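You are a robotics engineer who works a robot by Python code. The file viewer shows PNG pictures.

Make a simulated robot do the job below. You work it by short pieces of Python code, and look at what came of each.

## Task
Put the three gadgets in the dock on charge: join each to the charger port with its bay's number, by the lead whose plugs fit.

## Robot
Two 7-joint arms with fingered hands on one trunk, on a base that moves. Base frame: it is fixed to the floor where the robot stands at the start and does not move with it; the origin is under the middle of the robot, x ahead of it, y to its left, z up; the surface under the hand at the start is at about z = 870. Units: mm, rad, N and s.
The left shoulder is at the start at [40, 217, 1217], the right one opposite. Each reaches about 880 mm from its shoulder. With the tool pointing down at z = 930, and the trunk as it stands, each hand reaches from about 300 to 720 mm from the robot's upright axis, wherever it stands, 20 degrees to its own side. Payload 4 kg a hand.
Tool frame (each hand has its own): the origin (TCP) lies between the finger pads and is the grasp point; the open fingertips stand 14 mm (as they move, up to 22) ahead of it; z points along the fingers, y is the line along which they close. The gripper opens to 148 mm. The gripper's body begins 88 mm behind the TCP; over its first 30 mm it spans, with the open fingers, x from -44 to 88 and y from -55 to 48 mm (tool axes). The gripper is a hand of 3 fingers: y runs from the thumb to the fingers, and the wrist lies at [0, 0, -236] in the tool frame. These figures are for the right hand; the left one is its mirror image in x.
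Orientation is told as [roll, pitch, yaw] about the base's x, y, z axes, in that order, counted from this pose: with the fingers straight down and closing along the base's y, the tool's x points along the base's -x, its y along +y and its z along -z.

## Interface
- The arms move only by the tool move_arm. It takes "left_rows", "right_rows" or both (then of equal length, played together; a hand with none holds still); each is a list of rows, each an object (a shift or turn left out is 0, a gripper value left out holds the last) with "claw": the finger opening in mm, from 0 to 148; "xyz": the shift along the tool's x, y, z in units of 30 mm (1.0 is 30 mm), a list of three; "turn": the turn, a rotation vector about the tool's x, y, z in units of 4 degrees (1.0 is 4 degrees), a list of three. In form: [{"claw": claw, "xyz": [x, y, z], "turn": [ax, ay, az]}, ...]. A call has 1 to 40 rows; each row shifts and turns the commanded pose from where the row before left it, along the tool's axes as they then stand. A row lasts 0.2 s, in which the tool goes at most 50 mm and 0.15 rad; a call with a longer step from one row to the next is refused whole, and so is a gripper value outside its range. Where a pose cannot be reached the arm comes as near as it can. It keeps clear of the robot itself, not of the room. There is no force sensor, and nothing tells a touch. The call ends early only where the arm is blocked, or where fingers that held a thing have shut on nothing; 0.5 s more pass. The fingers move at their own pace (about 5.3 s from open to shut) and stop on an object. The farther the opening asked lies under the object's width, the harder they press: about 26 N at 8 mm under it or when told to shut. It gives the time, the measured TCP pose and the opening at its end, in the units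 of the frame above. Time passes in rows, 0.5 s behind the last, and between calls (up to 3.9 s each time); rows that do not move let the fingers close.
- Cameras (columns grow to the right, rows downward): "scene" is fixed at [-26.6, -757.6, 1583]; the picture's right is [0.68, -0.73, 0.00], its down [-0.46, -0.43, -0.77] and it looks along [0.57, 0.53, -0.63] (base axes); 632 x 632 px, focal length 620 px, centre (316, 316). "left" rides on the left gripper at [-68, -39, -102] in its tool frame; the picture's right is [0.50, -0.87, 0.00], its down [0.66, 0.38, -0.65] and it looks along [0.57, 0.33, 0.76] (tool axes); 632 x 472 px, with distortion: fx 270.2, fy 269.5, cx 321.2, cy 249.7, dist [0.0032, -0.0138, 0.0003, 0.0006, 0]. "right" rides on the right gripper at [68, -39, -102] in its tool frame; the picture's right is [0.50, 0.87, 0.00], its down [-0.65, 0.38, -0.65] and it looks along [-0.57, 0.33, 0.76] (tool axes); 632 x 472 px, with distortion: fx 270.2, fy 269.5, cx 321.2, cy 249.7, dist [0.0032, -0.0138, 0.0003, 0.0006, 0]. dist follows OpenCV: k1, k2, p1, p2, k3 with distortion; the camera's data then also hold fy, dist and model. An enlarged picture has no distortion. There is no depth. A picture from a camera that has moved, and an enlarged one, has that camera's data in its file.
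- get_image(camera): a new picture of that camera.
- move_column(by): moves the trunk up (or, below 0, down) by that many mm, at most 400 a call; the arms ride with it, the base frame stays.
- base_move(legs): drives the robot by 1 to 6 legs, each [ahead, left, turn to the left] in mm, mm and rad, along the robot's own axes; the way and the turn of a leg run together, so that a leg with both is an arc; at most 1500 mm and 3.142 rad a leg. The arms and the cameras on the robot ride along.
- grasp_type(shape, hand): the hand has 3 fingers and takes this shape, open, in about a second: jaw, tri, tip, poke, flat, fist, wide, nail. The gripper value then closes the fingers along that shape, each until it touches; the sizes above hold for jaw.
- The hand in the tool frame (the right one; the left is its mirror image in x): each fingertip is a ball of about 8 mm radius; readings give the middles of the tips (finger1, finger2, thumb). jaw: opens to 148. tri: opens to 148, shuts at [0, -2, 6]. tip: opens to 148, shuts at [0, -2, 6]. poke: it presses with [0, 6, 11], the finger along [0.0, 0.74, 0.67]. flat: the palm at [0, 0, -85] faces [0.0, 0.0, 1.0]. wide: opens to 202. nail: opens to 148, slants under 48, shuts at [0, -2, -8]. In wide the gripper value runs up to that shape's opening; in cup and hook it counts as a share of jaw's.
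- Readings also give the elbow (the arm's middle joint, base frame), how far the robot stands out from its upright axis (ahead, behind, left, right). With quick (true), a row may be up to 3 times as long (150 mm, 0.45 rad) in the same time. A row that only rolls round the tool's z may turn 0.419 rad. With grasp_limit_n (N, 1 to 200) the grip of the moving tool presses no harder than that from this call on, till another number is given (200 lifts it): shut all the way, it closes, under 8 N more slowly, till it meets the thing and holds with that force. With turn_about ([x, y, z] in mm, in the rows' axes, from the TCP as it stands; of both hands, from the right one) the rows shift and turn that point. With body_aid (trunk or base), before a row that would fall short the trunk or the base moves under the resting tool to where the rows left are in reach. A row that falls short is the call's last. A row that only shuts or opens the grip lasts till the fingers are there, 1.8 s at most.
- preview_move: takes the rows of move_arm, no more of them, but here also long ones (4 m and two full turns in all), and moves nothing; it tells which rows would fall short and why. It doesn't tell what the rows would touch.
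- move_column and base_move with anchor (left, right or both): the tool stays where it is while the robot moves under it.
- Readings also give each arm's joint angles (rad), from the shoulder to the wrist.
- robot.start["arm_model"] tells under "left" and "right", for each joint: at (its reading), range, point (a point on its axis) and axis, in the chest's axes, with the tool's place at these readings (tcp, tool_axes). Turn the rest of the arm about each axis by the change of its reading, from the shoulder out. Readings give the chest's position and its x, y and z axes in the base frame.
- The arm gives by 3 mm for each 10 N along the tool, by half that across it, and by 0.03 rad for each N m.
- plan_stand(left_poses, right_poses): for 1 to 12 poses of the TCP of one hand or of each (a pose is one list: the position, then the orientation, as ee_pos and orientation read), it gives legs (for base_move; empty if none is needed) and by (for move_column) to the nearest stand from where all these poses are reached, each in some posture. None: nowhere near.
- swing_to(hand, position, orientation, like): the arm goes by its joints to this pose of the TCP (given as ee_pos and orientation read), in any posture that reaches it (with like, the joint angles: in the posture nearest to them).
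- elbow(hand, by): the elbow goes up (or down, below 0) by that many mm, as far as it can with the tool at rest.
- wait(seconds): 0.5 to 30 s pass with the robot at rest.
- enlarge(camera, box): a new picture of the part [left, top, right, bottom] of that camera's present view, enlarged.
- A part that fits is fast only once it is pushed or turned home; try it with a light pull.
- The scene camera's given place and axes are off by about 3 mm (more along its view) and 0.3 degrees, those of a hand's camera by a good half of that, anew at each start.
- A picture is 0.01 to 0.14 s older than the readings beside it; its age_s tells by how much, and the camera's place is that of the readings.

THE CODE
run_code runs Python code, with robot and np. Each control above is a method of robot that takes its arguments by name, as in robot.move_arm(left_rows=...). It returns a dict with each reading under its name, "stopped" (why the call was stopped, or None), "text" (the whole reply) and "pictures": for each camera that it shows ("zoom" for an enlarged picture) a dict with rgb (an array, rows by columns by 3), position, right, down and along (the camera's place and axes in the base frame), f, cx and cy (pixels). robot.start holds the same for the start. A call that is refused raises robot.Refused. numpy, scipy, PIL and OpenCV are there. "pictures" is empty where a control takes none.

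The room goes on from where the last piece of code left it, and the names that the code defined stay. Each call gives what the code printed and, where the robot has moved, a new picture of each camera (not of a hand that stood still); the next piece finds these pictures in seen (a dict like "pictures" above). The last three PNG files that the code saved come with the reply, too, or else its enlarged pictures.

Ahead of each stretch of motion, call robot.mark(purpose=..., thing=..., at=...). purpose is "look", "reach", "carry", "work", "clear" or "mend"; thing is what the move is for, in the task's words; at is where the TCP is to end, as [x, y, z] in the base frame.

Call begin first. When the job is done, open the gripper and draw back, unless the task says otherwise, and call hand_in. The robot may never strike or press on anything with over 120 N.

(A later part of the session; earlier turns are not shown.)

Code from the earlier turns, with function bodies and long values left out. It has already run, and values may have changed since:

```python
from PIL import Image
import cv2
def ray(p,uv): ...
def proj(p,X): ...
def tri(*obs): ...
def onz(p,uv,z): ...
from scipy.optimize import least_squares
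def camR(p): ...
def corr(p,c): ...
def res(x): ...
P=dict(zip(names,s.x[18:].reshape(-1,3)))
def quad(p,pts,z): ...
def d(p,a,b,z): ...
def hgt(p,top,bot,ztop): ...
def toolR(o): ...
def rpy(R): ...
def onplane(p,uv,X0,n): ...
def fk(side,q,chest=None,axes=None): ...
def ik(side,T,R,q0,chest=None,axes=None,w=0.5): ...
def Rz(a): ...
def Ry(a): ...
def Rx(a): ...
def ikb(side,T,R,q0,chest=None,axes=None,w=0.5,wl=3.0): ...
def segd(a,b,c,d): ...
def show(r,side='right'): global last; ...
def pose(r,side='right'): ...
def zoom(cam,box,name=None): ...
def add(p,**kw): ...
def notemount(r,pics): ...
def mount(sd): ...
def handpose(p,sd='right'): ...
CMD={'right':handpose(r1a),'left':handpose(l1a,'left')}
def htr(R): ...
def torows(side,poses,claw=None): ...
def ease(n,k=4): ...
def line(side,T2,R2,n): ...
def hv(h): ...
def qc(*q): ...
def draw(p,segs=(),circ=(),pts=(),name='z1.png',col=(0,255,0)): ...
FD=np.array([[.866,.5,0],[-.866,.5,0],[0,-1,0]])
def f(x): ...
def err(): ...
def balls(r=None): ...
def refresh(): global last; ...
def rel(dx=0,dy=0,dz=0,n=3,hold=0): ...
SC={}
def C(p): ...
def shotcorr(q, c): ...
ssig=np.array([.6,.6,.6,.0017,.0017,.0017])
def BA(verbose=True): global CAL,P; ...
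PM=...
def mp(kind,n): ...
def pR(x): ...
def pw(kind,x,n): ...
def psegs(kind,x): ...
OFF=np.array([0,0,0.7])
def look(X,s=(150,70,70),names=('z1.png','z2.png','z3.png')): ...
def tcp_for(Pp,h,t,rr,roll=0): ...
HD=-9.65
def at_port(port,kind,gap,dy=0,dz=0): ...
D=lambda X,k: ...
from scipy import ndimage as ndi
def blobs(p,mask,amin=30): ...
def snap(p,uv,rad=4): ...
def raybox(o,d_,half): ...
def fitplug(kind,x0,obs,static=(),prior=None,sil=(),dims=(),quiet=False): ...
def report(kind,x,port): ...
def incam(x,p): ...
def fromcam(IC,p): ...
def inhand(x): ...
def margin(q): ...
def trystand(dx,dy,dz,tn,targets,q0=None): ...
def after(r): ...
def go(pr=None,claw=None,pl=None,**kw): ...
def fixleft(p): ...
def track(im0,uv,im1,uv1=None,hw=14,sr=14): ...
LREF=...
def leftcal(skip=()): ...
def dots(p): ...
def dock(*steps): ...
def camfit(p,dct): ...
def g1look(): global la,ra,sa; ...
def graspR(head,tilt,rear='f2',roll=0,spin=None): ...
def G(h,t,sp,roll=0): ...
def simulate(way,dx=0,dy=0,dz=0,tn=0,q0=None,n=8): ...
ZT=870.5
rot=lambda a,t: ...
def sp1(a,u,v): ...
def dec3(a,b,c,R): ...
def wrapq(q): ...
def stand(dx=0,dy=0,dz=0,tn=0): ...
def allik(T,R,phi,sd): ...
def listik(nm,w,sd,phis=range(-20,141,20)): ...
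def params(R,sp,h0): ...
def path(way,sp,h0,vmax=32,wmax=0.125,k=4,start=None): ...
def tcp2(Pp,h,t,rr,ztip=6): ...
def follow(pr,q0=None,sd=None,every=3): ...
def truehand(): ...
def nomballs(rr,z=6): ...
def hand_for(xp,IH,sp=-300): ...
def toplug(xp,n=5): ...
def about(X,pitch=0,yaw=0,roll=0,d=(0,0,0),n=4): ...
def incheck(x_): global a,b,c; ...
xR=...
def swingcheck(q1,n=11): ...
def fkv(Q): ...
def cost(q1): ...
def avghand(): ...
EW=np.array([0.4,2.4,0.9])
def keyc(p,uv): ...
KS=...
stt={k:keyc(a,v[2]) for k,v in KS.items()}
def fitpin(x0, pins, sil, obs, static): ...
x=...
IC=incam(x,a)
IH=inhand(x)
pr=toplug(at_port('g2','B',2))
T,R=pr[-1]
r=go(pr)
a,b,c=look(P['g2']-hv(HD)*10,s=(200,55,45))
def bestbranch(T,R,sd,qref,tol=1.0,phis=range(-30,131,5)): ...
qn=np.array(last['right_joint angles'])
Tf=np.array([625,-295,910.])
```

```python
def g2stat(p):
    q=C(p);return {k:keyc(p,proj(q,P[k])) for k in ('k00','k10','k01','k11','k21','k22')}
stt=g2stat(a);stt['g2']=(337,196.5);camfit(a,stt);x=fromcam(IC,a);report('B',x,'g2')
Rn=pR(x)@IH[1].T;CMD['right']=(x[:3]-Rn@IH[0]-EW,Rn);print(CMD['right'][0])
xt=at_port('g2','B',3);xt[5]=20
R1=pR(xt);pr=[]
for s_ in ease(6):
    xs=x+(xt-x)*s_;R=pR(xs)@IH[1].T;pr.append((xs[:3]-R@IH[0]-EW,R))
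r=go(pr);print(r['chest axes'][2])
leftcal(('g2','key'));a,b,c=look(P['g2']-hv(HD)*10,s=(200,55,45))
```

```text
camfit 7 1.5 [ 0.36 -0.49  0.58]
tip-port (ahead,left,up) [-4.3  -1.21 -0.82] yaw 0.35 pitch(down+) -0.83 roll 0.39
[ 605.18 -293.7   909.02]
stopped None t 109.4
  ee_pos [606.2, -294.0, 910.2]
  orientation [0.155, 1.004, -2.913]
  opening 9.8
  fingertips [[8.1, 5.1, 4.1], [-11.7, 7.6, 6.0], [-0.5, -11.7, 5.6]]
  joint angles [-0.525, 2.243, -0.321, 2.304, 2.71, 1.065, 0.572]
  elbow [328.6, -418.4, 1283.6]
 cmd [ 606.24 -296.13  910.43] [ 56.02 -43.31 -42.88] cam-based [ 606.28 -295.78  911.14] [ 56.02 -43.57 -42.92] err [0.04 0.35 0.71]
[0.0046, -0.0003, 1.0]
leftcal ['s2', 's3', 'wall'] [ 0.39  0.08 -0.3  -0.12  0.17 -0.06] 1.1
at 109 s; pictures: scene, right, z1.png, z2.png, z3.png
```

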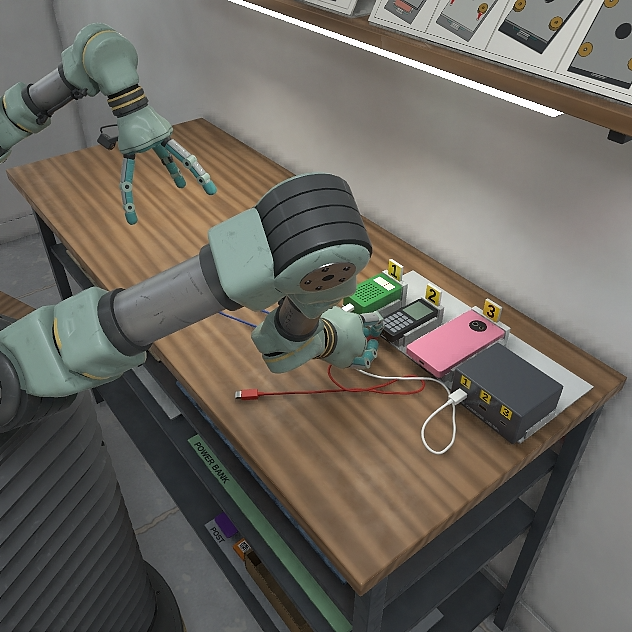

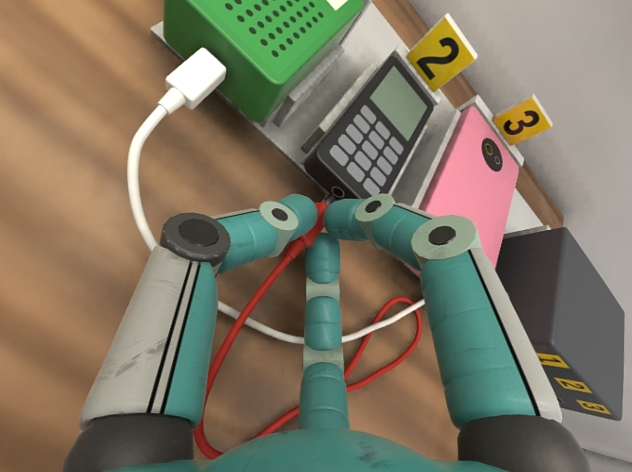

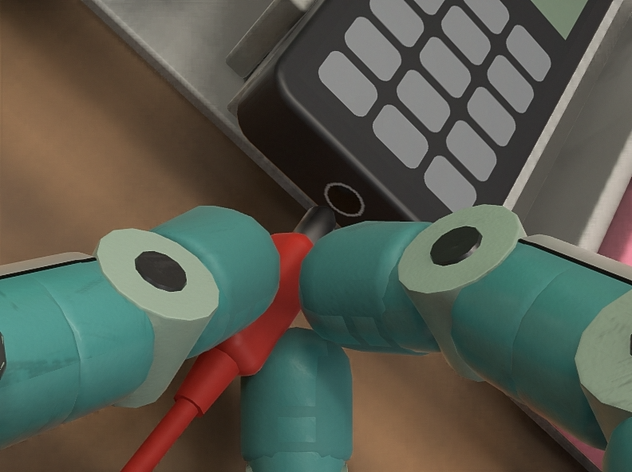

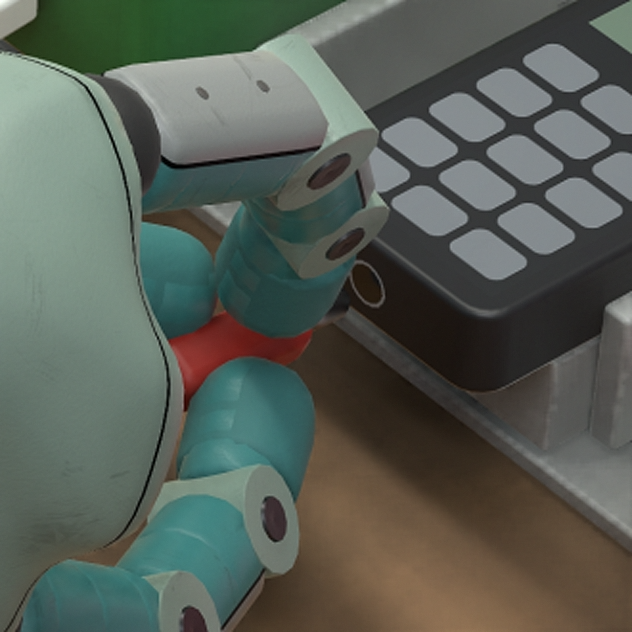

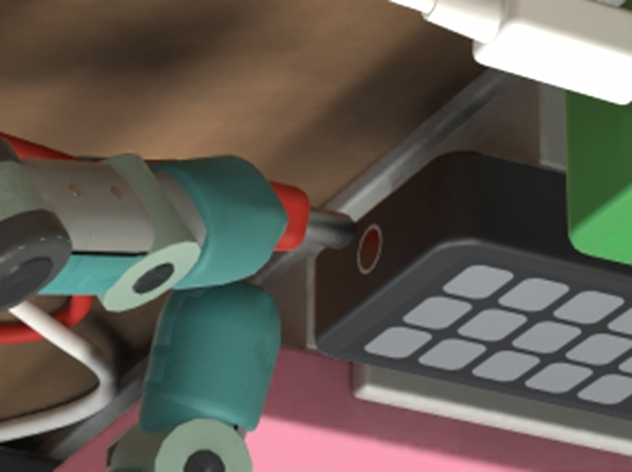

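```python
def leftfix(p,dct):
    base=SC[p['shot']].copy()
    def f(c_):
        SC[p['shot']]=base+c_*ssig;q=C(p);return np.concatenate([c_]+[(proj(q,P[n])-uv)/0.7 for n,uv in dct.items()])
    s=least_squares(f,np.zeros(6));f(s.x);print('leftfix',s.x,round(s.cost,1))
leftfix(c,dict(g2stat(c),g2=(369.5,249)))
stt=g2stat(a);stt['g2']=(344,200)
x=fitpin(xt,[(a,[(302,221),(327,229)]),(c,[(325,210),(322,244)])],
   [(a,[(286,329),(272,351),(287,233),(306,236),(250,375)]),(b,[(190,333),(210,321),(292,360),(308,345)]),(c,[(309,212),(288,183),(287,250),(304,238)])],[(a,(190,406))],(a,stt))
report('B',x,'g2');report('B',fromcam(IC,a),'g2')
for p,nm in ((a,'z1.png'),(b,'z2.png'),(c,'z3.png')): draw(dict(p,rgb=(255*(p['rgb']/255)**0.7).astype(np.uint8)),segs=psegs('B',x)[:12]+[(pw('B',x,'rel'),pw('B',x,[12.5,0,0]))],pts=[P[k] for k in stt]+[pw('B',x,'tip')],name=nm)
```

```text
leftfix [ 0.06 -0.14  0.02  0.01  0.04 -0.14] 0.4
plug [ 625.08 -294.16  899.75  -10.45   -0.13   24.42] pin r 2.53 sd [0.1  0.08 0.09 0.25 0.58 2.51] 12.6 [ 0.3 -1.   0.2  1.3  1.4 -0.8 -0.8 -0.5 -1.6 -1.4  0.5 -0.1  0.6 -0.5 -0.8  0.1 -0.3 -1.1  0.9] [-0.69  1.18  1.58  0.06  0.11  1.44]
tip-port (ahead,left,up) [-3.2   1.24 -1.07] yaw -0.8 pitch(down+) -0.13 roll 24.42
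tip-port (ahead,left,up) [-3.18  1.44 -0.16] yaw 0.19 pitch(down+) -0.12 roll 20.31
at 109 s; pictures: z1.png, z2.png, z3.png
```

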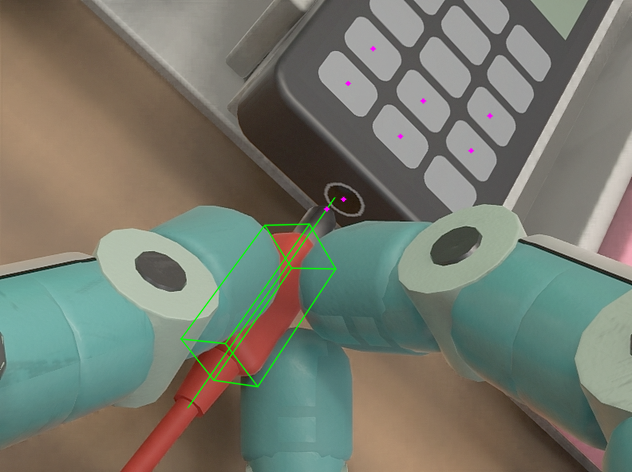

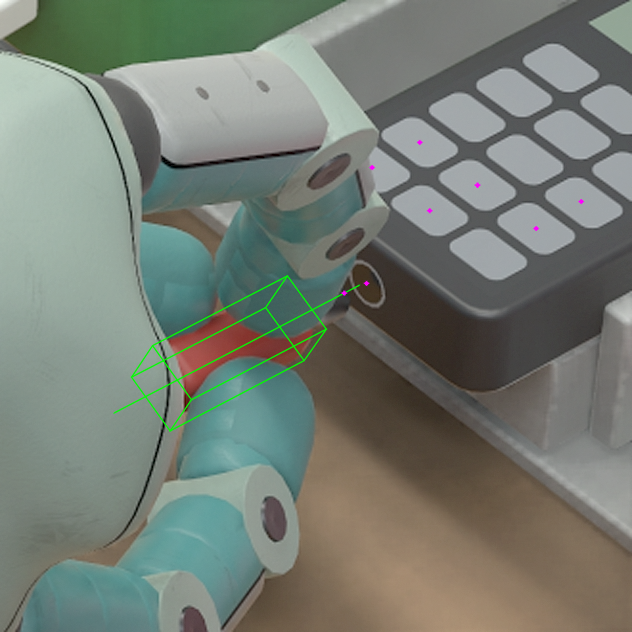

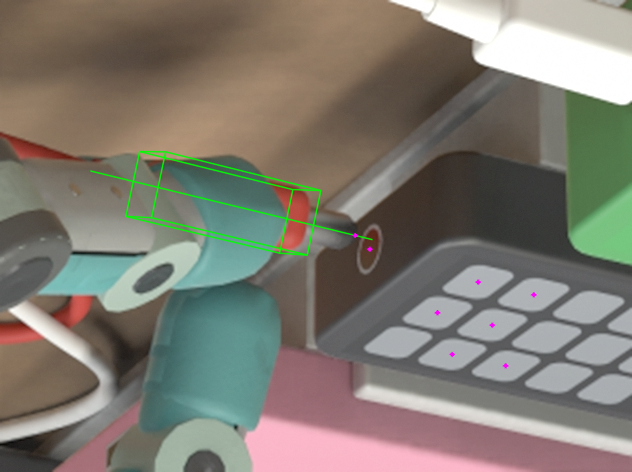

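```python
IC=incam(x,a)
robot.mark(purpose='work',thing="red lead's barrel plug into gadget 2",at=(CMD['right'][0]+14*hv(HD)).round().tolist())
r=go(dock([0.4,-0.7,0.5],[1.2,-1.3,1.0],[2.4,-1.35,1.0],[3.7,-1.35,1.0],[5,-1.35,1.0]));print(r['chest axes'][2])
def g2look():
    global a,b,c
    leftcal(('g2','key'));a,b,c=look(P['g2']-hv(HD)*10,s=(200,55,45))
    dl=np.mean([onz(C(b),keyc(b,proj(C(b),P[k])),P[k][2])-P[k] for k in ('k21','k22')],0);print('phone moved',Rz(HD).T@dl)
    for k in list(KS)+['g2']: P[k]=P[k]+dl
    camfit(a,{k:v for k,v in g2stat(a).items() if k in ('k00','k01','k11','k22')});report('B',fromcam(IC,a),'g2')
g2look()
```

```text
stopped None t 110.9
  ee_pos [610.6, -297.1, 915.2]
  orientation [0.155, 1.004, -2.913]
  opening 9.8
  fingertips [[8.1, 5.1, 4.1], [-11.7, 7.6, 6.0], [-0.5, -11.7, 5.6]]
  joint angles [-0.52, 2.246, -0.319, 2.285, 2.723, 1.038, 0.583]
  elbow [325.8, -418.4, 1285.6]
 cmd [ 610.94 -298.3   911.43] [ 56.02 -43.31 -42.88] cam-based [ 612.38 -296.28  913.83] [ 56.08 -43.61 -42.99] err [1.43 2.02 2.41]
[0.0044, -0.0005, 1.0]
leftcal ['s2', 's3', 'wall'] [-0.07 -0.19 -0.07 -0.23  0.17  0.06] 0.2
phone moved [ 0.5  -0.14  0.  ]
camfit 4 1.6 [-0.55 -1.01 -0.36]
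tip-port (ahead,left,up) [ 2.78 -0.09  0.04] yaw -0.96 pitch(down+) -0.2 roll 24.43
at 111 s; pictures: scene, right, z1.png, z2.png, z3.png
```

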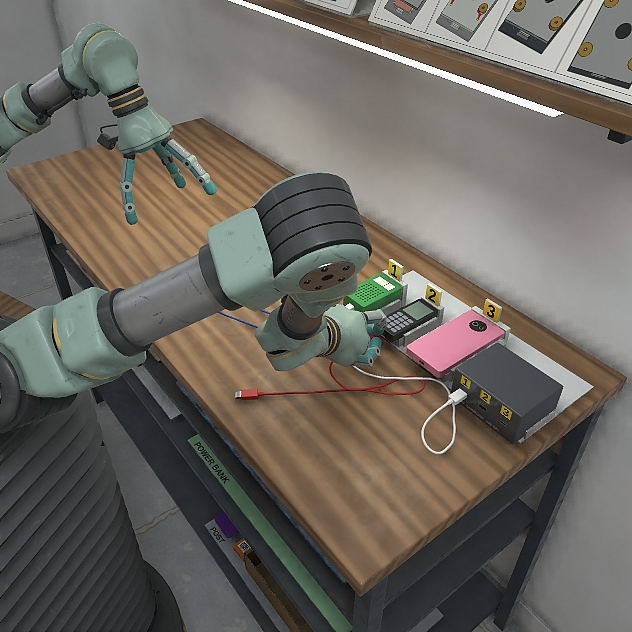

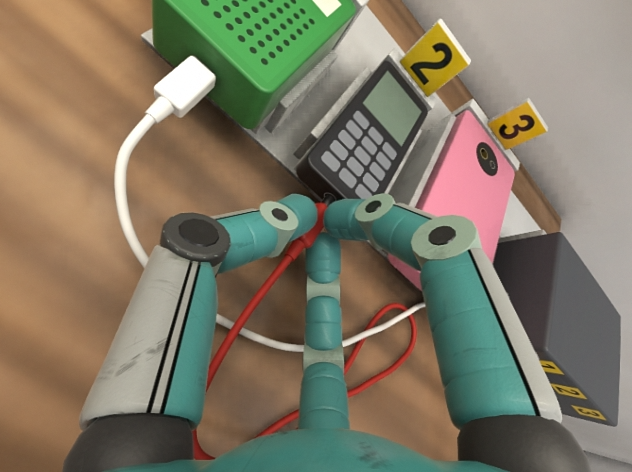

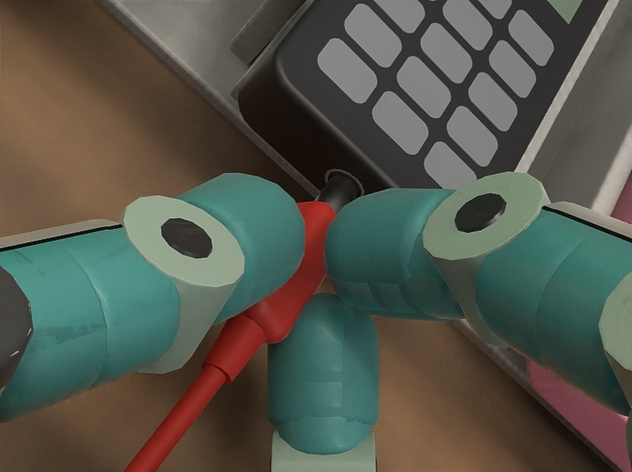

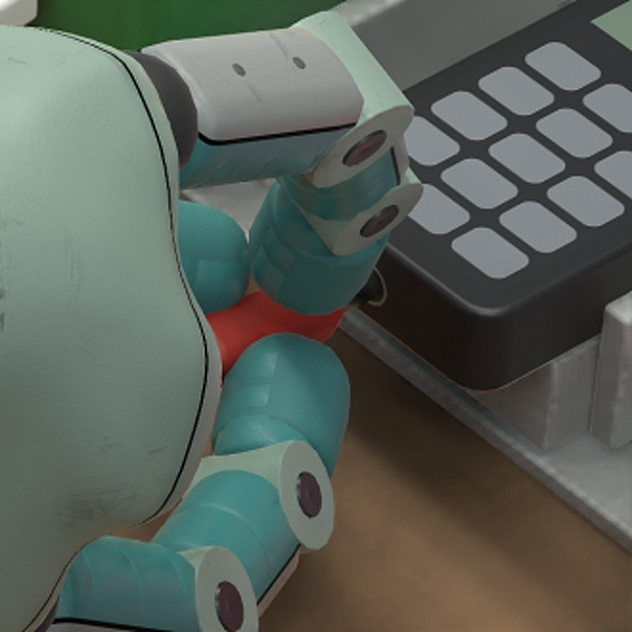

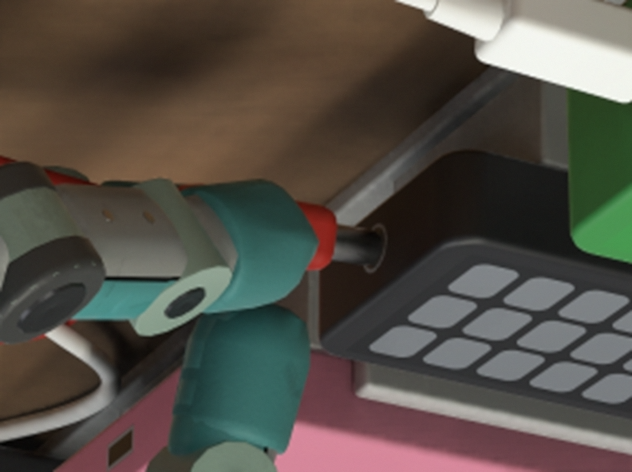

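```python
Tb,Rb=CMD['right']
r=go(dock([0,0,0],[0.5,0.1,-0.3],[2,0.2,-0.6],[4,0.2,-0.7],[6,0.2,-0.7],[8,0.2,-0.7],[9.7,0.2,-0.7],[10.7,0.2,-0.7]),2,grasp_limit_n=10);print(r['chest axes'][2])
g2look()
```

```text
stopped None t 113.0
  ee_pos [617.6, -296.8, 911.2]
  orientation [0.154, 0.999, -2.914]
  opening 10.4
  fingertips [[1.9, 1.0, -0.6], [-9.8, 5.6, 5.7], [0.5, -12.0, 4.9]]
  joint angles [-0.531, 2.246, -0.307, 2.255, 2.738, 1.002, 0.593]
  elbow [330.8, -418.5, 1284.5]
 cmd [ 621.53 -299.89  910.73] [ 56.02 -43.31 -42.88] cam-based [ 617.83 -298.09  913.44] [ 55.91 -43.46 -42.59] err [-3.7   1.8   2.72]
[0.003, -0.0002, 1.0]
leftcal ['s2', 's3', 'wall'] [-0.48  0.14  0.21  0.01 -0.25 -0.17] 1.4
phone moved [ 0.05 -0.05  0.  ]
camfit 4 0.9 [-0.31  0.09 -0.64]
tip-port (ahead,left,up) [ 8.39  0.25 -0.75] yaw -0.84 pitch(down+) 0.14 roll 24.41
at 113 s; pictures: scene, right, z1.png, z2.png, z3.png
```

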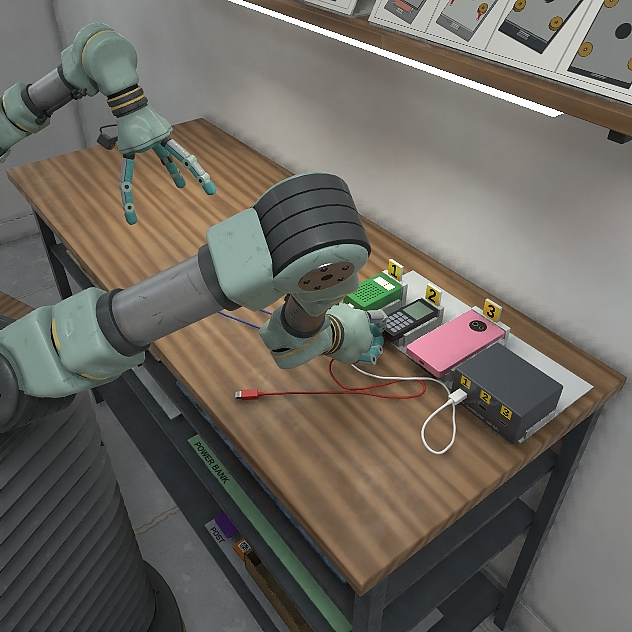

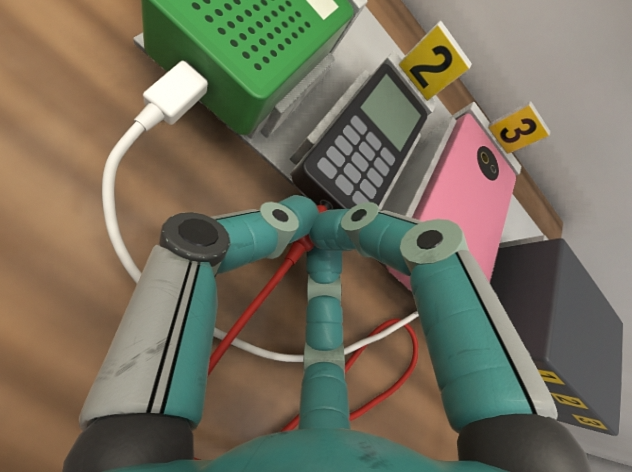

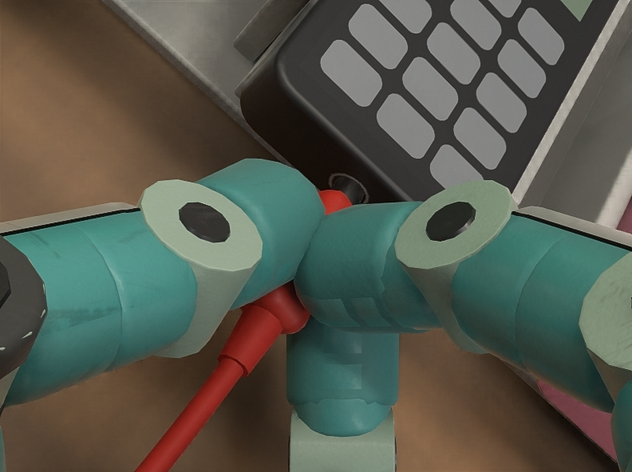

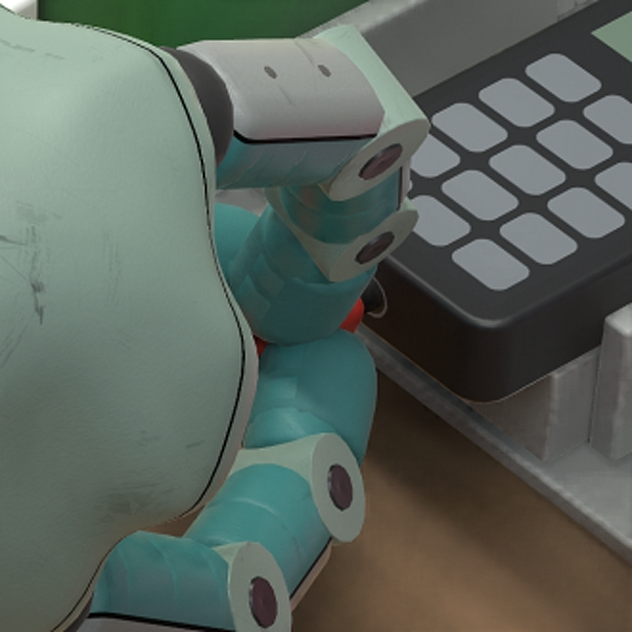

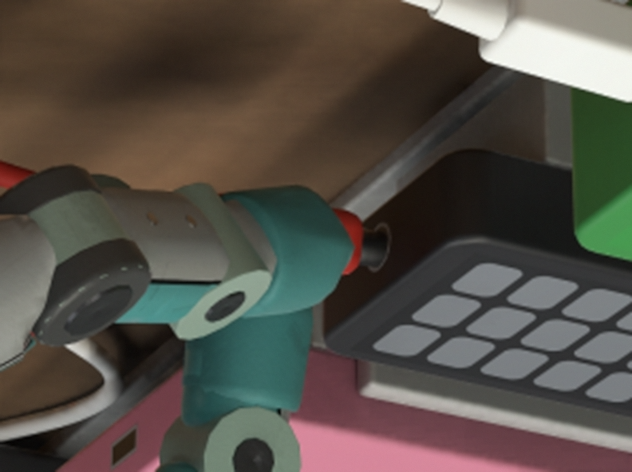

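```python
leftfix(c,g2stat(c))
stt={k:v for k,v in g2stat(a).items()}
xt=at_port('g2','B',-5.5);xt[5]=24
x=fitpin(xt,[(a,[(356,199)]),(c,[(367,262)])],
   [(a,[(305,326),(288,334),(326,190),(345,195)]),(b,[(363,313),(357,327)]),(c,[(362,238),(345,210),(350,271)])],[(a,(235,366))],(a,stt))
report('B',x,'g2')
T,R=truehand();print([pR(x).T@(T+R@(np.array(t)+OFF)-x[:3]) for t in last['right_fingertips']])
```

```text
leftfix [-0.05 -0.12  0.08  0.04  0.08 -0.16] 0.3
plug [ 633.39 -296.52  901.44   -9.53    7.8    27.84] pin r 2.31 sd [0.11 0.12 0.12 0.42 1.03 3.31] 4.1 [-0.9  0.9  0.  -0.4 -0.6  0.5  0.3  0.5 -0.6 -0.1 -0.4  0.4 -0.2] [-0.99  0.22 -0.15 -0.05  0.15  0.68]
tip-port (ahead,left,up) [ 4.76  0.65 -0.69] yaw 0.12 pitch(down+) 7.8 roll 27.84
[array([-16.28,   1.23,  12.25]), array([-13.98,  -9.73,   3.75]), array([-15.16,  10.53,   1.6 ])]
at 113 s; pictures: none, as the robot has not moved
```

```python
IC=incam(x,a)
pr=about(pw('B',x,'tip'),pitch=-4,d=(1.5,-0.2,-1.3),n=3);T,R=pr[-1];pr+=[(T+hv(HD)*k,R) for k in (1.4,2.8,4.0)]
r=go(pr);print(r['chest axes'][2])
g2look()
```

```text
stopped None t 114.6
  ee_pos [621.0, -297.3, 910.0]
  orientation [0.222, 1.06, -2.85]
  opening 10.3
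  fingertips [[1.9, 1.0, -0.6], [-9.8, 5.6, 5.7], [-0.8, -10.7, 4.9]]
  joint angles [-0.583, 2.204, -0.278, 2.255, 2.642, 1.121, 0.541]
  elbow [337.7, -425.2, 1266.2]
 cmd [ 626.07 -300.87  907.63] [ 59.6  -44.84 -48.02] cam-based [ 621.64 -298.94  910.03] [ 60.07 -44.58 -48.18] err [-4.43  1.93  2.4 ]
[0.0026, -0.0001, 1.0]
leftcal ['g3', 's2', 's3', 'wall'] [-0.31 -0.02 -0.2  -0.06 -0.52  0.12] 0.6
phone moved [-0.01  0.01  0.  ]
camfit 4 0.5 [ 0.21 -0.16  0.03]
tip-port (ahead,left,up) [10.59  0.23 -2.12] yaw 0.28 pitch(down+) 3.64 roll 27.35
at 115 s; pictures: scene, right, z1.png, z2.png, z3.png
```

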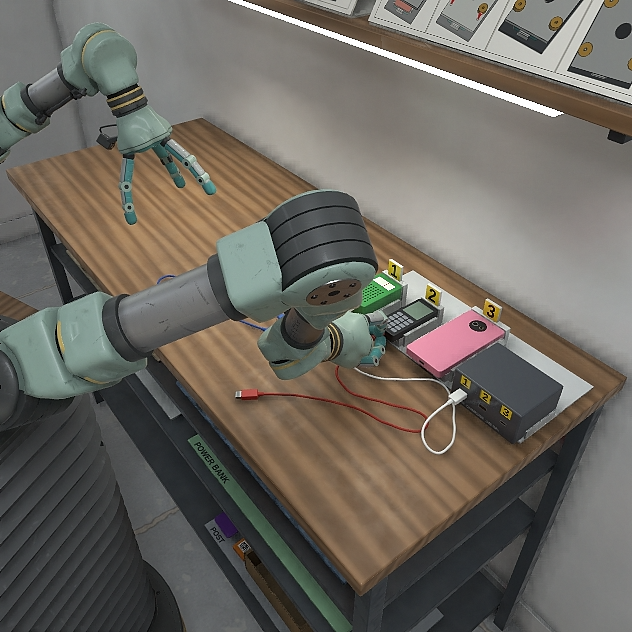

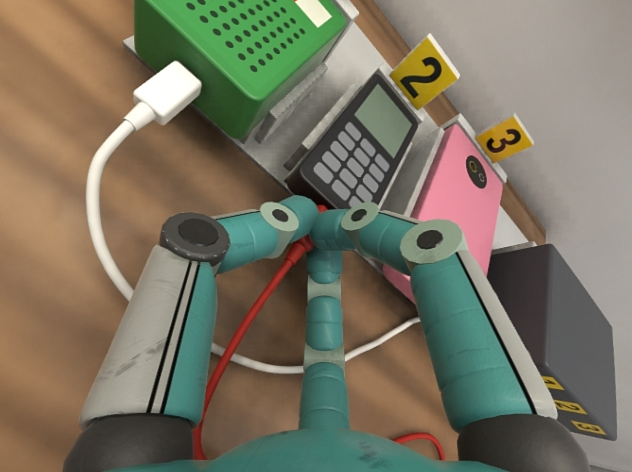

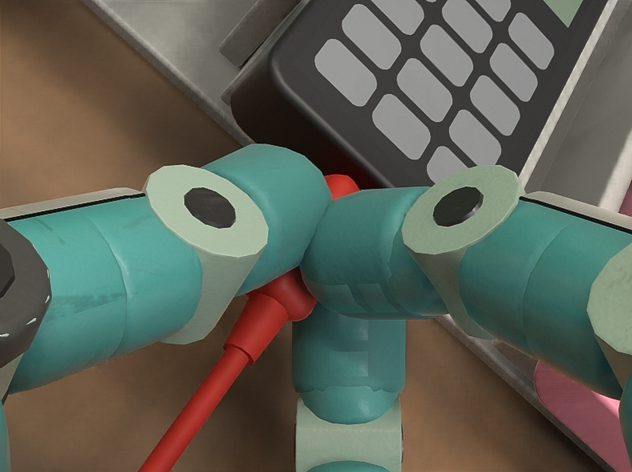

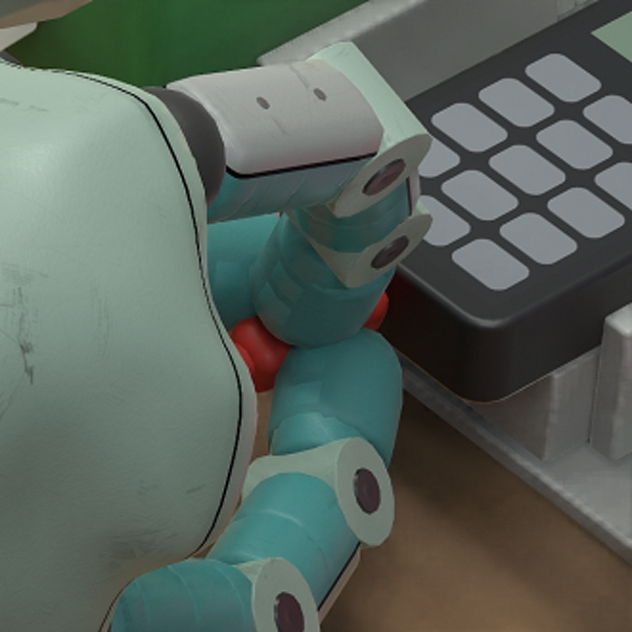

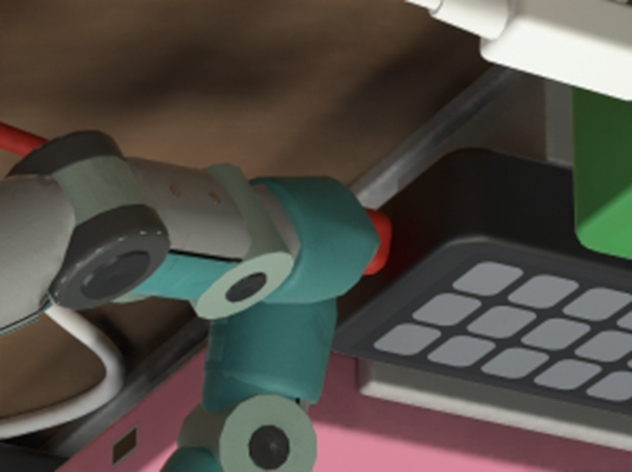

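```python
leftfix(c,g2stat(c));stt=g2stat(a)
xt=at_port('g2','B',-9.5);xt[5]=26
x=fitpin(xt,[],[(a,[(312,312),(296,321),(333,175),(353,180)]),(b,[(389,303),(381,321),(262,391),(240,323)]),(c,[(391,237),(374,209),(379,270)])],[(a,(239,354))],(a,stt))
report('B',x,'g2')
if D(pw('B',x,'tip'),'g2')[0]>9.0:
    r=go(dock([-1,0,0.2],[-2.8,0,0.5],[-4.6,0,0.8],[-6,0,0.9],[-7,0,0.9]),grasp_limit_n=5);print(r['chest axes'][2])
    g2look()
```

```text
leftfix [-0.02 -0.13  0.12 -0.01  0.09 -0.17] 0.4
plug [ 638.94 -297.7   900.94   -9.94   -0.8     8.66] pin r 2.5 sd [0.1  0.11 0.16 0.33 0.59 2.6 ] 842.9 [ 0.5 -3.9 -0.1  0.5 -0.9 -1.9  1.7 -3.2 -4.5 -2.1 -1.6 -2.5  2.2] [ 2.41 -0.47 -2.13 -0.07 -0.61  5.05]
tip-port (ahead,left,up) [10.53  0.33  0.23] yaw -0.29 pitch(down+) -0.8 roll 8.66
stopped None t 116.1
  ee_pos [620.4, -297.5, 911.3]
  orientation [0.224, 1.064, -2.85]
  opening 9.8
  fingertips [[5.8, 4.2, 2.7], [-11.2, 7.3, 6.1], [-0.5, -12.2, 5.8]]
  joint angles [-0.574, 2.204, -0.284, 2.271, 2.635, 1.141, 0.532]
  elbow [334.6, -426.2, 1267.3]
 cmd [ 619.17 -299.7   908.53] [ 59.6  -44.84 -48.02] cam-based [ 620.25 -299.12  911.92] [ 60.02 -44.62 -48.39] err [1.08 0.58 3.39]
[0.0045, -0.0005, 1.0]
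leftcal ['g3', 's2', 's3', 'wall'] [0.6  0.21 0.11 0.42 0.17 0.33] 0.5
phone moved [-0.  0.  0.]
camfit 4 0.9 [-0.14 -0.   -0.73]
tip-port (ahead,left,up) [ 8.93 -0.21 -0.91] yaw 0.09 pitch(down+) 3.5 roll 27.33
at 116 s; pictures: scene, z1.png, z2.png, z3.png
```

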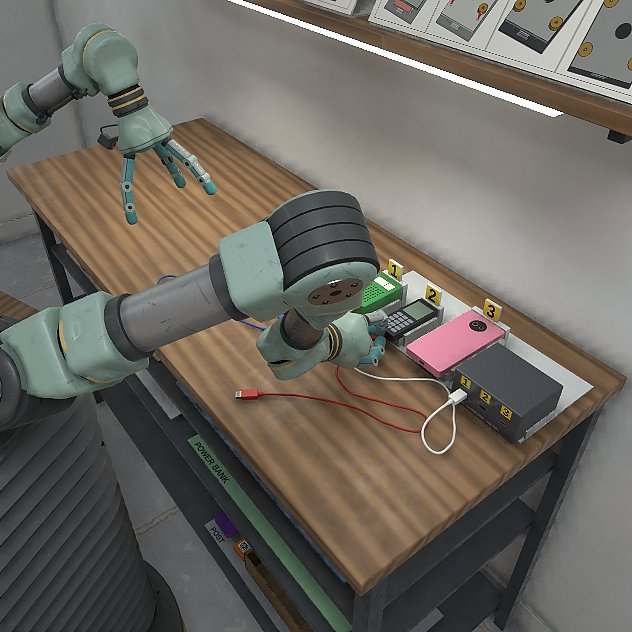

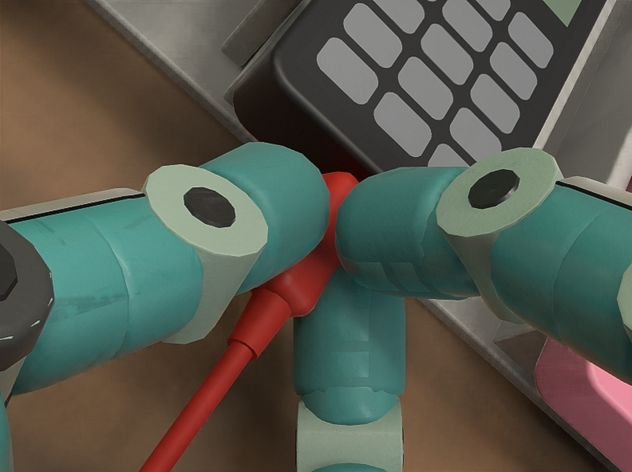

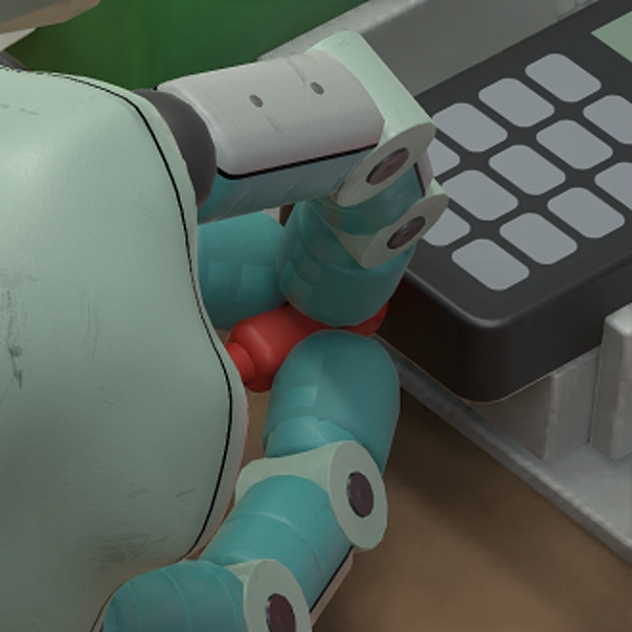

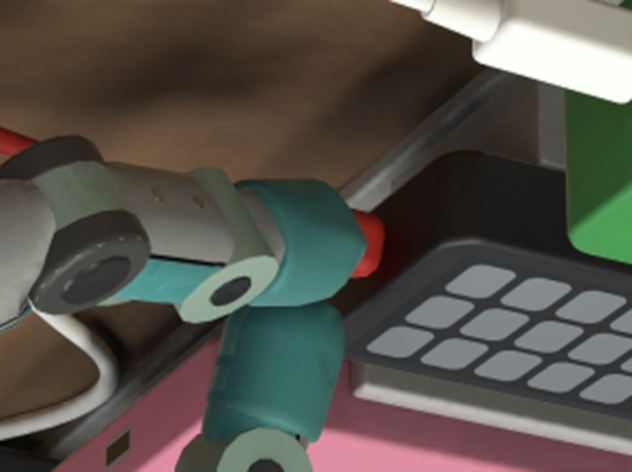

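```python
robot.mark(purpose='clear',thing="red lead's barrel plug",at=(CMD['right'][0]+Rz(HD)@[-22,-8,26]).round().tolist())
r=go(dock([-0.8,0,0],[-1.7,0,0],[-1.7,0,0],[-1.7,0,0],[-1.7,0,0],[-3,-0.7,2],[-7,-2.5,7],[-13,-5,15],[-19,-7,22],[-22,-8,26]),[2,2,2,28,28,28,28,28,28,28]);print(r['chest axes'][2])
leftcal(('g2','key'));a,b,c=look(P['g2']-hv(HD)*10,s=(200,55,45))
dl=np.mean([onz(C(b),keyc(b,proj(C(b),P[k])),P[k][2])-P[k] for k in ('k21','k22')],0);print('phone moved',Rz(HD).T@dl)
for k in list(KS)+['g2']: P[k]=P[k]+dl
```

```text
stopped None t 119.7
  ee_pos [595.1, -302.1, 935.6]
  orientation [0.223, 1.064, -2.852]
  opening 28.1
  fingertips [[18.7, 11.4, 6.5], [-18.3, 10.9, 6.7], [-0.3, -21.7, 6.3]]
  joint angles [-0.433, 2.243, -0.405, 2.365, 2.625, 1.145, 0.545]
  elbow [310.4, -425.1, 1297.4]
 cmd [ 596.14 -303.89  934.53] [ 59.6  -44.84 -48.02] cam-based [ 595.71 -301.9   936.35] [ 59.99 -44.71 -48.24] err [-0.43  2.    1.82]
[0.0046, -0.0005, 1.0]
leftcal ['c3', 'lab1', 'lab2', 'g3', 's2', 's3', 'wall'] [ 0.37 -0.2  -0.57 -0.39  0.2  -0.19] 8.2
phone moved [-1.38 -0.1   0.  ]
at 120 s; pictures: scene, right, z1.png, z2.png, z3.png
```

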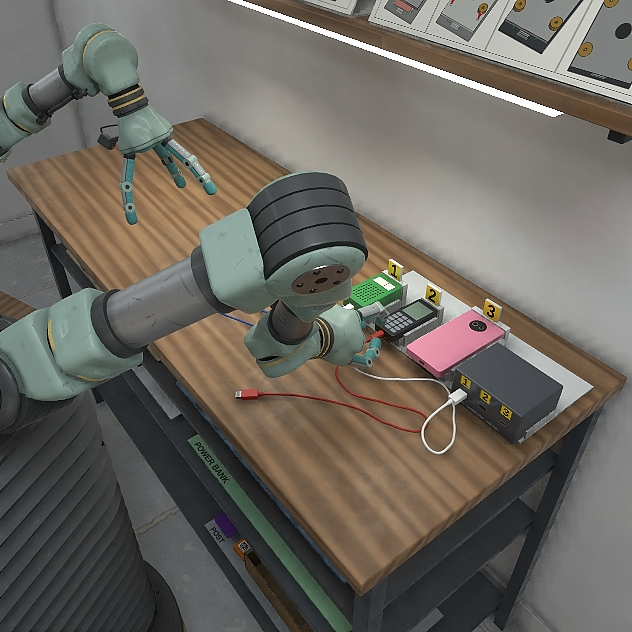

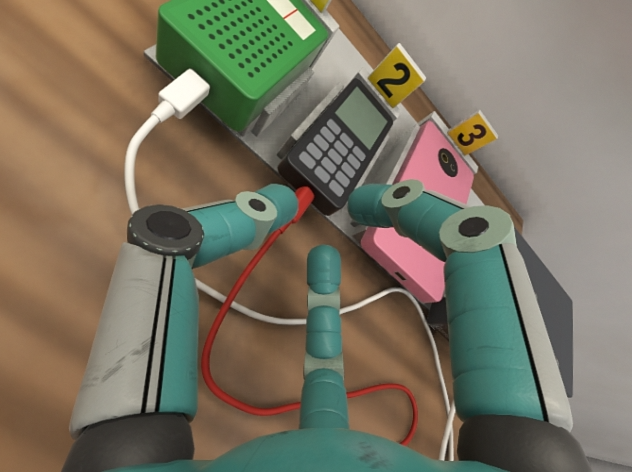

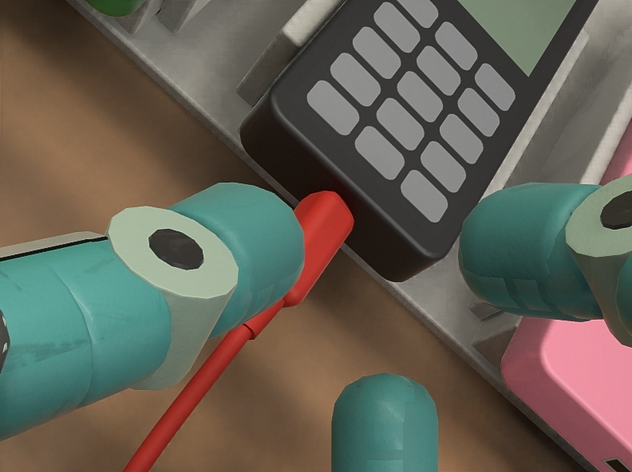

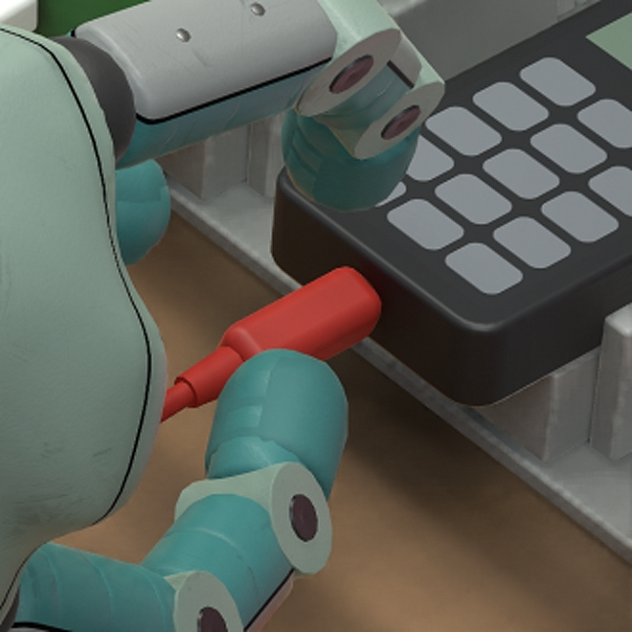

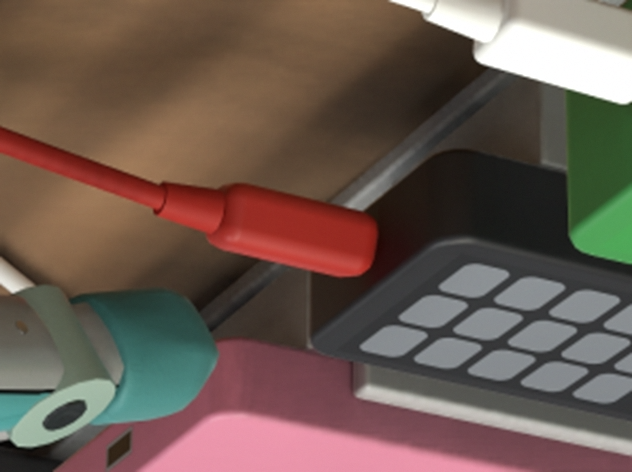

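```python
for k in ('g2','key'): LREF.pop(k)
leftcal(('c2','c3'));fixleft(c);leftfix(c,g2stat(c))
xt=at_port('g2','B',-9.5);xt[5]=26
xg2=fitpin(xt,[],[(a,[(335,256),(310,292),(322,191),(346,204)]),(b,[(260,314),(315,280),(340,349),(380,305),(365,279)]),(c,[(280,192),(345,207),(260,260),(325,275),(377,240)])],[(a,(247,331)),(b,(184,393)),(c,(159,198))],(a,g2stat(a)))
report('B',xg2,'g2')
sr=zoom('scene',[224,372,272,420],'z1.png');lr2=fixleft(zoom('left',[176,182,222,216],'z2.png'))
```

```text
leftcal ['lab1', 'lab2', 'g3', 's2', 's3', 'wall'] [ 0.08 -0.05 -0.1  -0.03 -0.02 -0.05] 7.8
leftfix [-0.21 -0.2   0.11 -0.03  0.18 -0.05] 0.6
plug [ 636.82 -297.64  900.97   -9.34   -0.49   19.17] pin r 2.5 sd [0.09 0.09 0.11 0.33 0.44 2.03] 7.4 [ 0.8 -0.1  0.3  0.1  0.3  0.2  0.4 -0.7  0.4  0.3  0.5 -0.1 -0.1  0.2 -1.5  0.   1.5  0.2  0.5  0.6] [-0.12 -0.78  0.59  0.03 -0.48 -0.73]
tip-port (ahead,left,up) [9.81 0.23 0.21] yaw 0.31 pitch(down+) -0.49 roll 19.17
at 120 s; pictures: z1.png, z2.png
```

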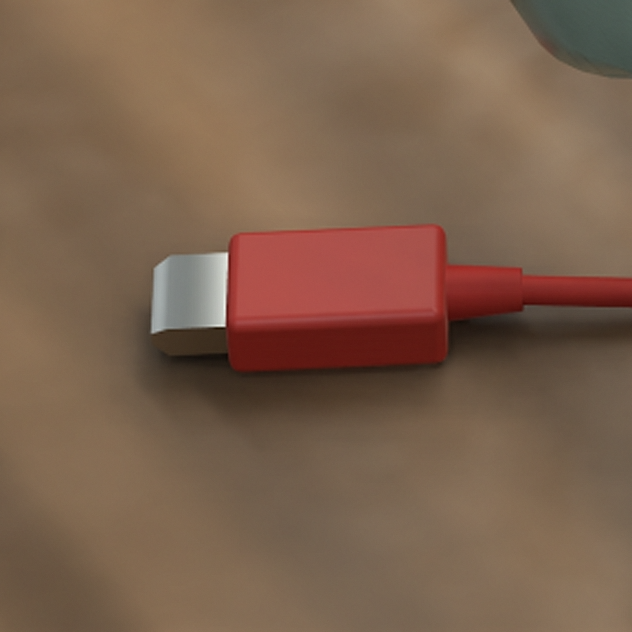

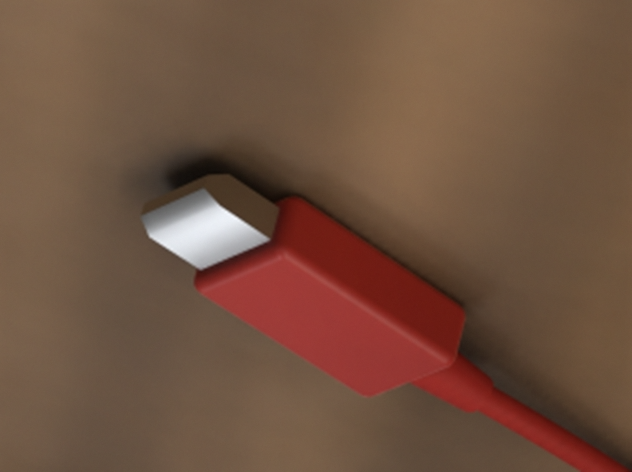

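```python
xR=fitplug('A2',xR,[(sr,dict(b1=(228,252),b2=(227,328),f1=(154,266),f2=(151,333),rel=(524,290))),(lr2,dict(b1=(271,239),b2=(199,269),f2=(142,216),f1=(205,189)))],
 sil=[(sr,[(270,231),(400,226),(270,371),(400,364),(446,245),(448,340),(229,360)]),(lr2,[(340,220),(430,282),(240,319),(330,374),(462,335),(390,389)])],prior=np.array([9,9,9,9,1,1]),quiet=True)
h=xR[3];Pp=xR[:3]-hv(h)*18;Pp[2]=ZT+7.8;BT=-55
EW=np.array([0.3,2.6,1.0])
Tg=tcp2(Pp,h,BT,17,5)-EW;print(Tg)
p1=path([[555,-290,955,10,-58,-300,12],[450,-245,940,105,BT,-300,0],[*(Tg+[0,0,22]-4*hv(h)),h,BT,-300]],-300,-10);print(len(p1))
p3=path([[430,-280,932,110,BT,-300],[520,-490,928,10,BT,-300],[566,-506,917,-10,BT,-300]],-300,h,start=(Tg,G(h,BT,-300)))
print(robot.preview_move(right_rows=torows('right',p1+[(Tg,G(h,BT,-300))]+p3[1::2]))['text'])
robot.mark(purpose='reach',thing="red lead's large plug",at=Tg.round().tolist())
r=go(p1,28,grasp_limit_n=5)
leftcal();a,b,c=look(Pp+[0,0,10],s=(220,70,70))
T,R=avghand();bl=[T+R@(FD[i]*21.8+[0,0,6]+OFF) for i in range(3)]
print([pR(xR).T@(b_-xR[:3]) for b_ in bl])
for p,nm in ((a,'z1.png'),(b,'z2.png'),(c,'z3.png')): draw(p,segs=psegs('A2',xR),circ=[(b_,8) for b_ in bl],name=nm)
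```

```text
plug [ 391.43 -210.16  875.47  136.44   -0.21   -0.47] sd [0.05 0.06 0.06 0.26 0.26 0.54] cost 5.8 {}
[ 404.03 -225.02  887.53]
24
every row is in reach
right fingertips at the last pose, as now bent (base frame): [[583.0, -507.0, 934.0], [561.0, -523.0, 907.0], [568.0, -485.0, 907.0]]
stopped None t 125.4
  ee_pos [406.7, -227.9, 912.3]
  orientation [0.619, 0.794, 0.031]
  opening 28.1
  fingertips [[18.7, 11.4, 6.5], [-18.3, 10.9, 6.7], [-0.3, -21.7, 6.3]]
  joint angles [-0.719, 2.264, -0.164, 1.698, -0.504, 1.59, 1.159]
  elbow [362.0, -400.7, 1260.7]
 cmd [ 406.92 -227.77  909.53] [-151.88  -24.18  -51.04] cam-based [ 407.57 -227.54  911.27] [-151.66  -24.42  -51.08] err [0.64 0.24 1.73]
leftcal ['c3', 'lab1', 'lab2', 'lab3', 'g3', 's2', 's3', 'wall'] [-0.1   0.12  0.16  0.08 -0.13  0.12] 2.2
[array([-5.34,  1.5 , 50.41]), array([-24.06, -17.11,  23.41]), array([-24.19,  20.64,  23.88])]
at 125 s; pictures: scene, right, z1.png, z2.png, z3.png
```

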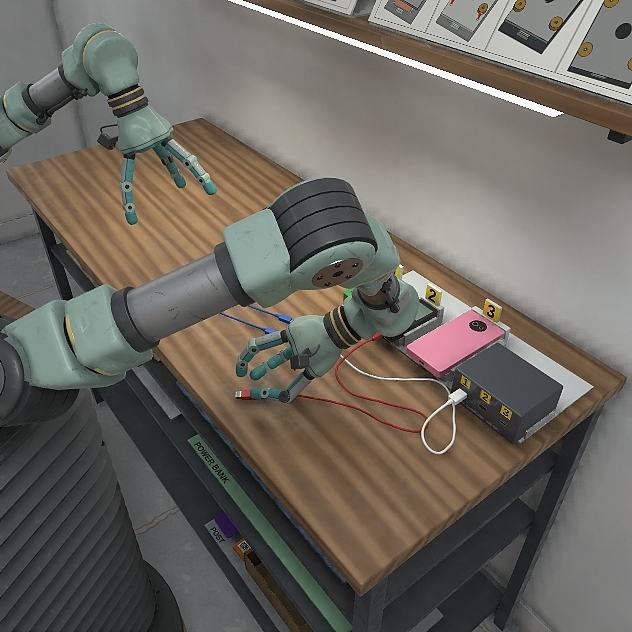

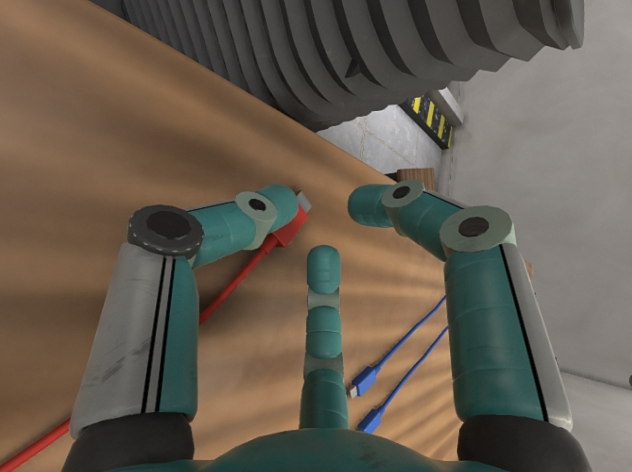

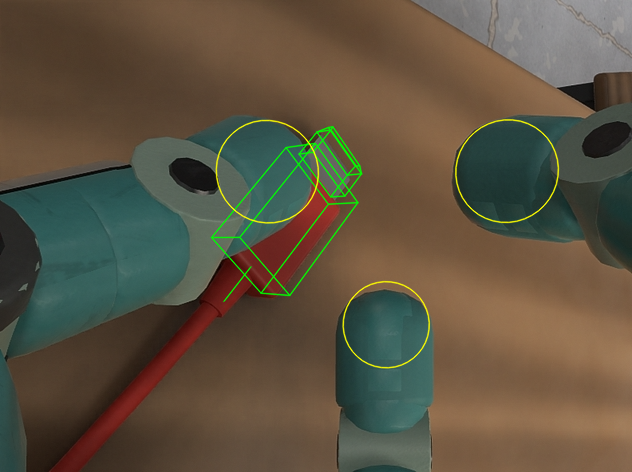

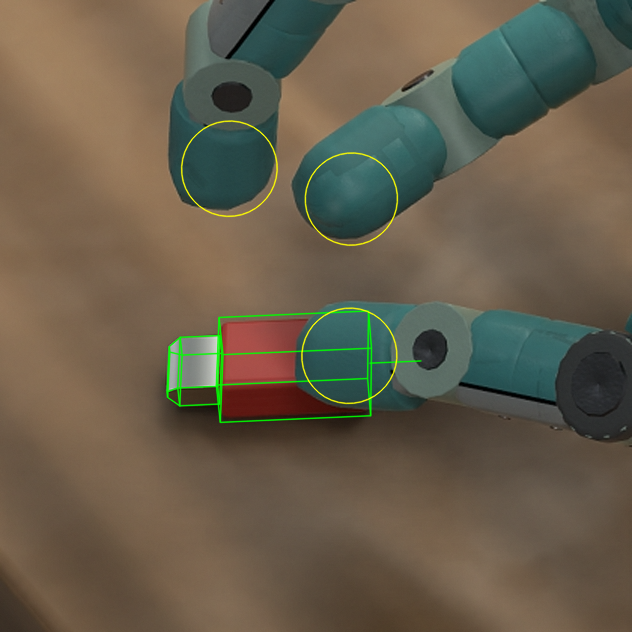

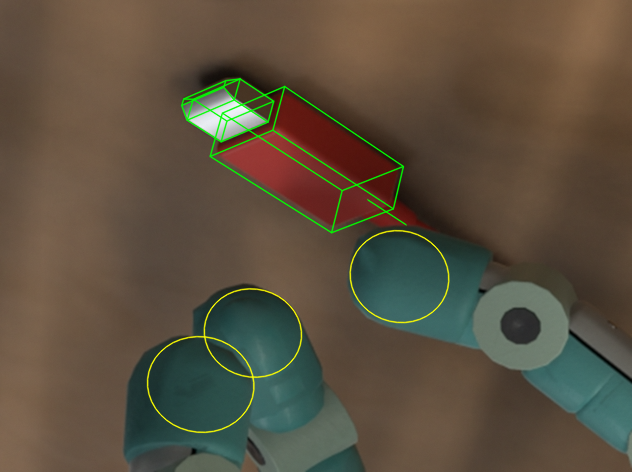

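```python
import inspect
a,b,c=look(pw('A2',xR,[-13,0,0]),s=(260,110,110))
T,R=avghand()
tips=[T+R@np.array(t) for t in last['right_fingertips']]
print([pR(xR).T@(t-xR[:3]) for t in tips])
draw(a,psegs('A2',xR),[(t,8) for t in tips],name='z1.png')
draw(b,psegs('A2',xR),[(t,8) for t in tips],name='z2.png')
Image.fromarray(robot.get_image(camera='scene')['pictures']['scene']['rgb']).save('z3.png')
```

```text
[array([-5.45,  0.97, 50.6 ]), array([-23.77, -16.83,  23.83]), array([-24.64,  20.4 ,  23.93])]
at 125 s; pictures: z1.png, z2.png, z3.png
```

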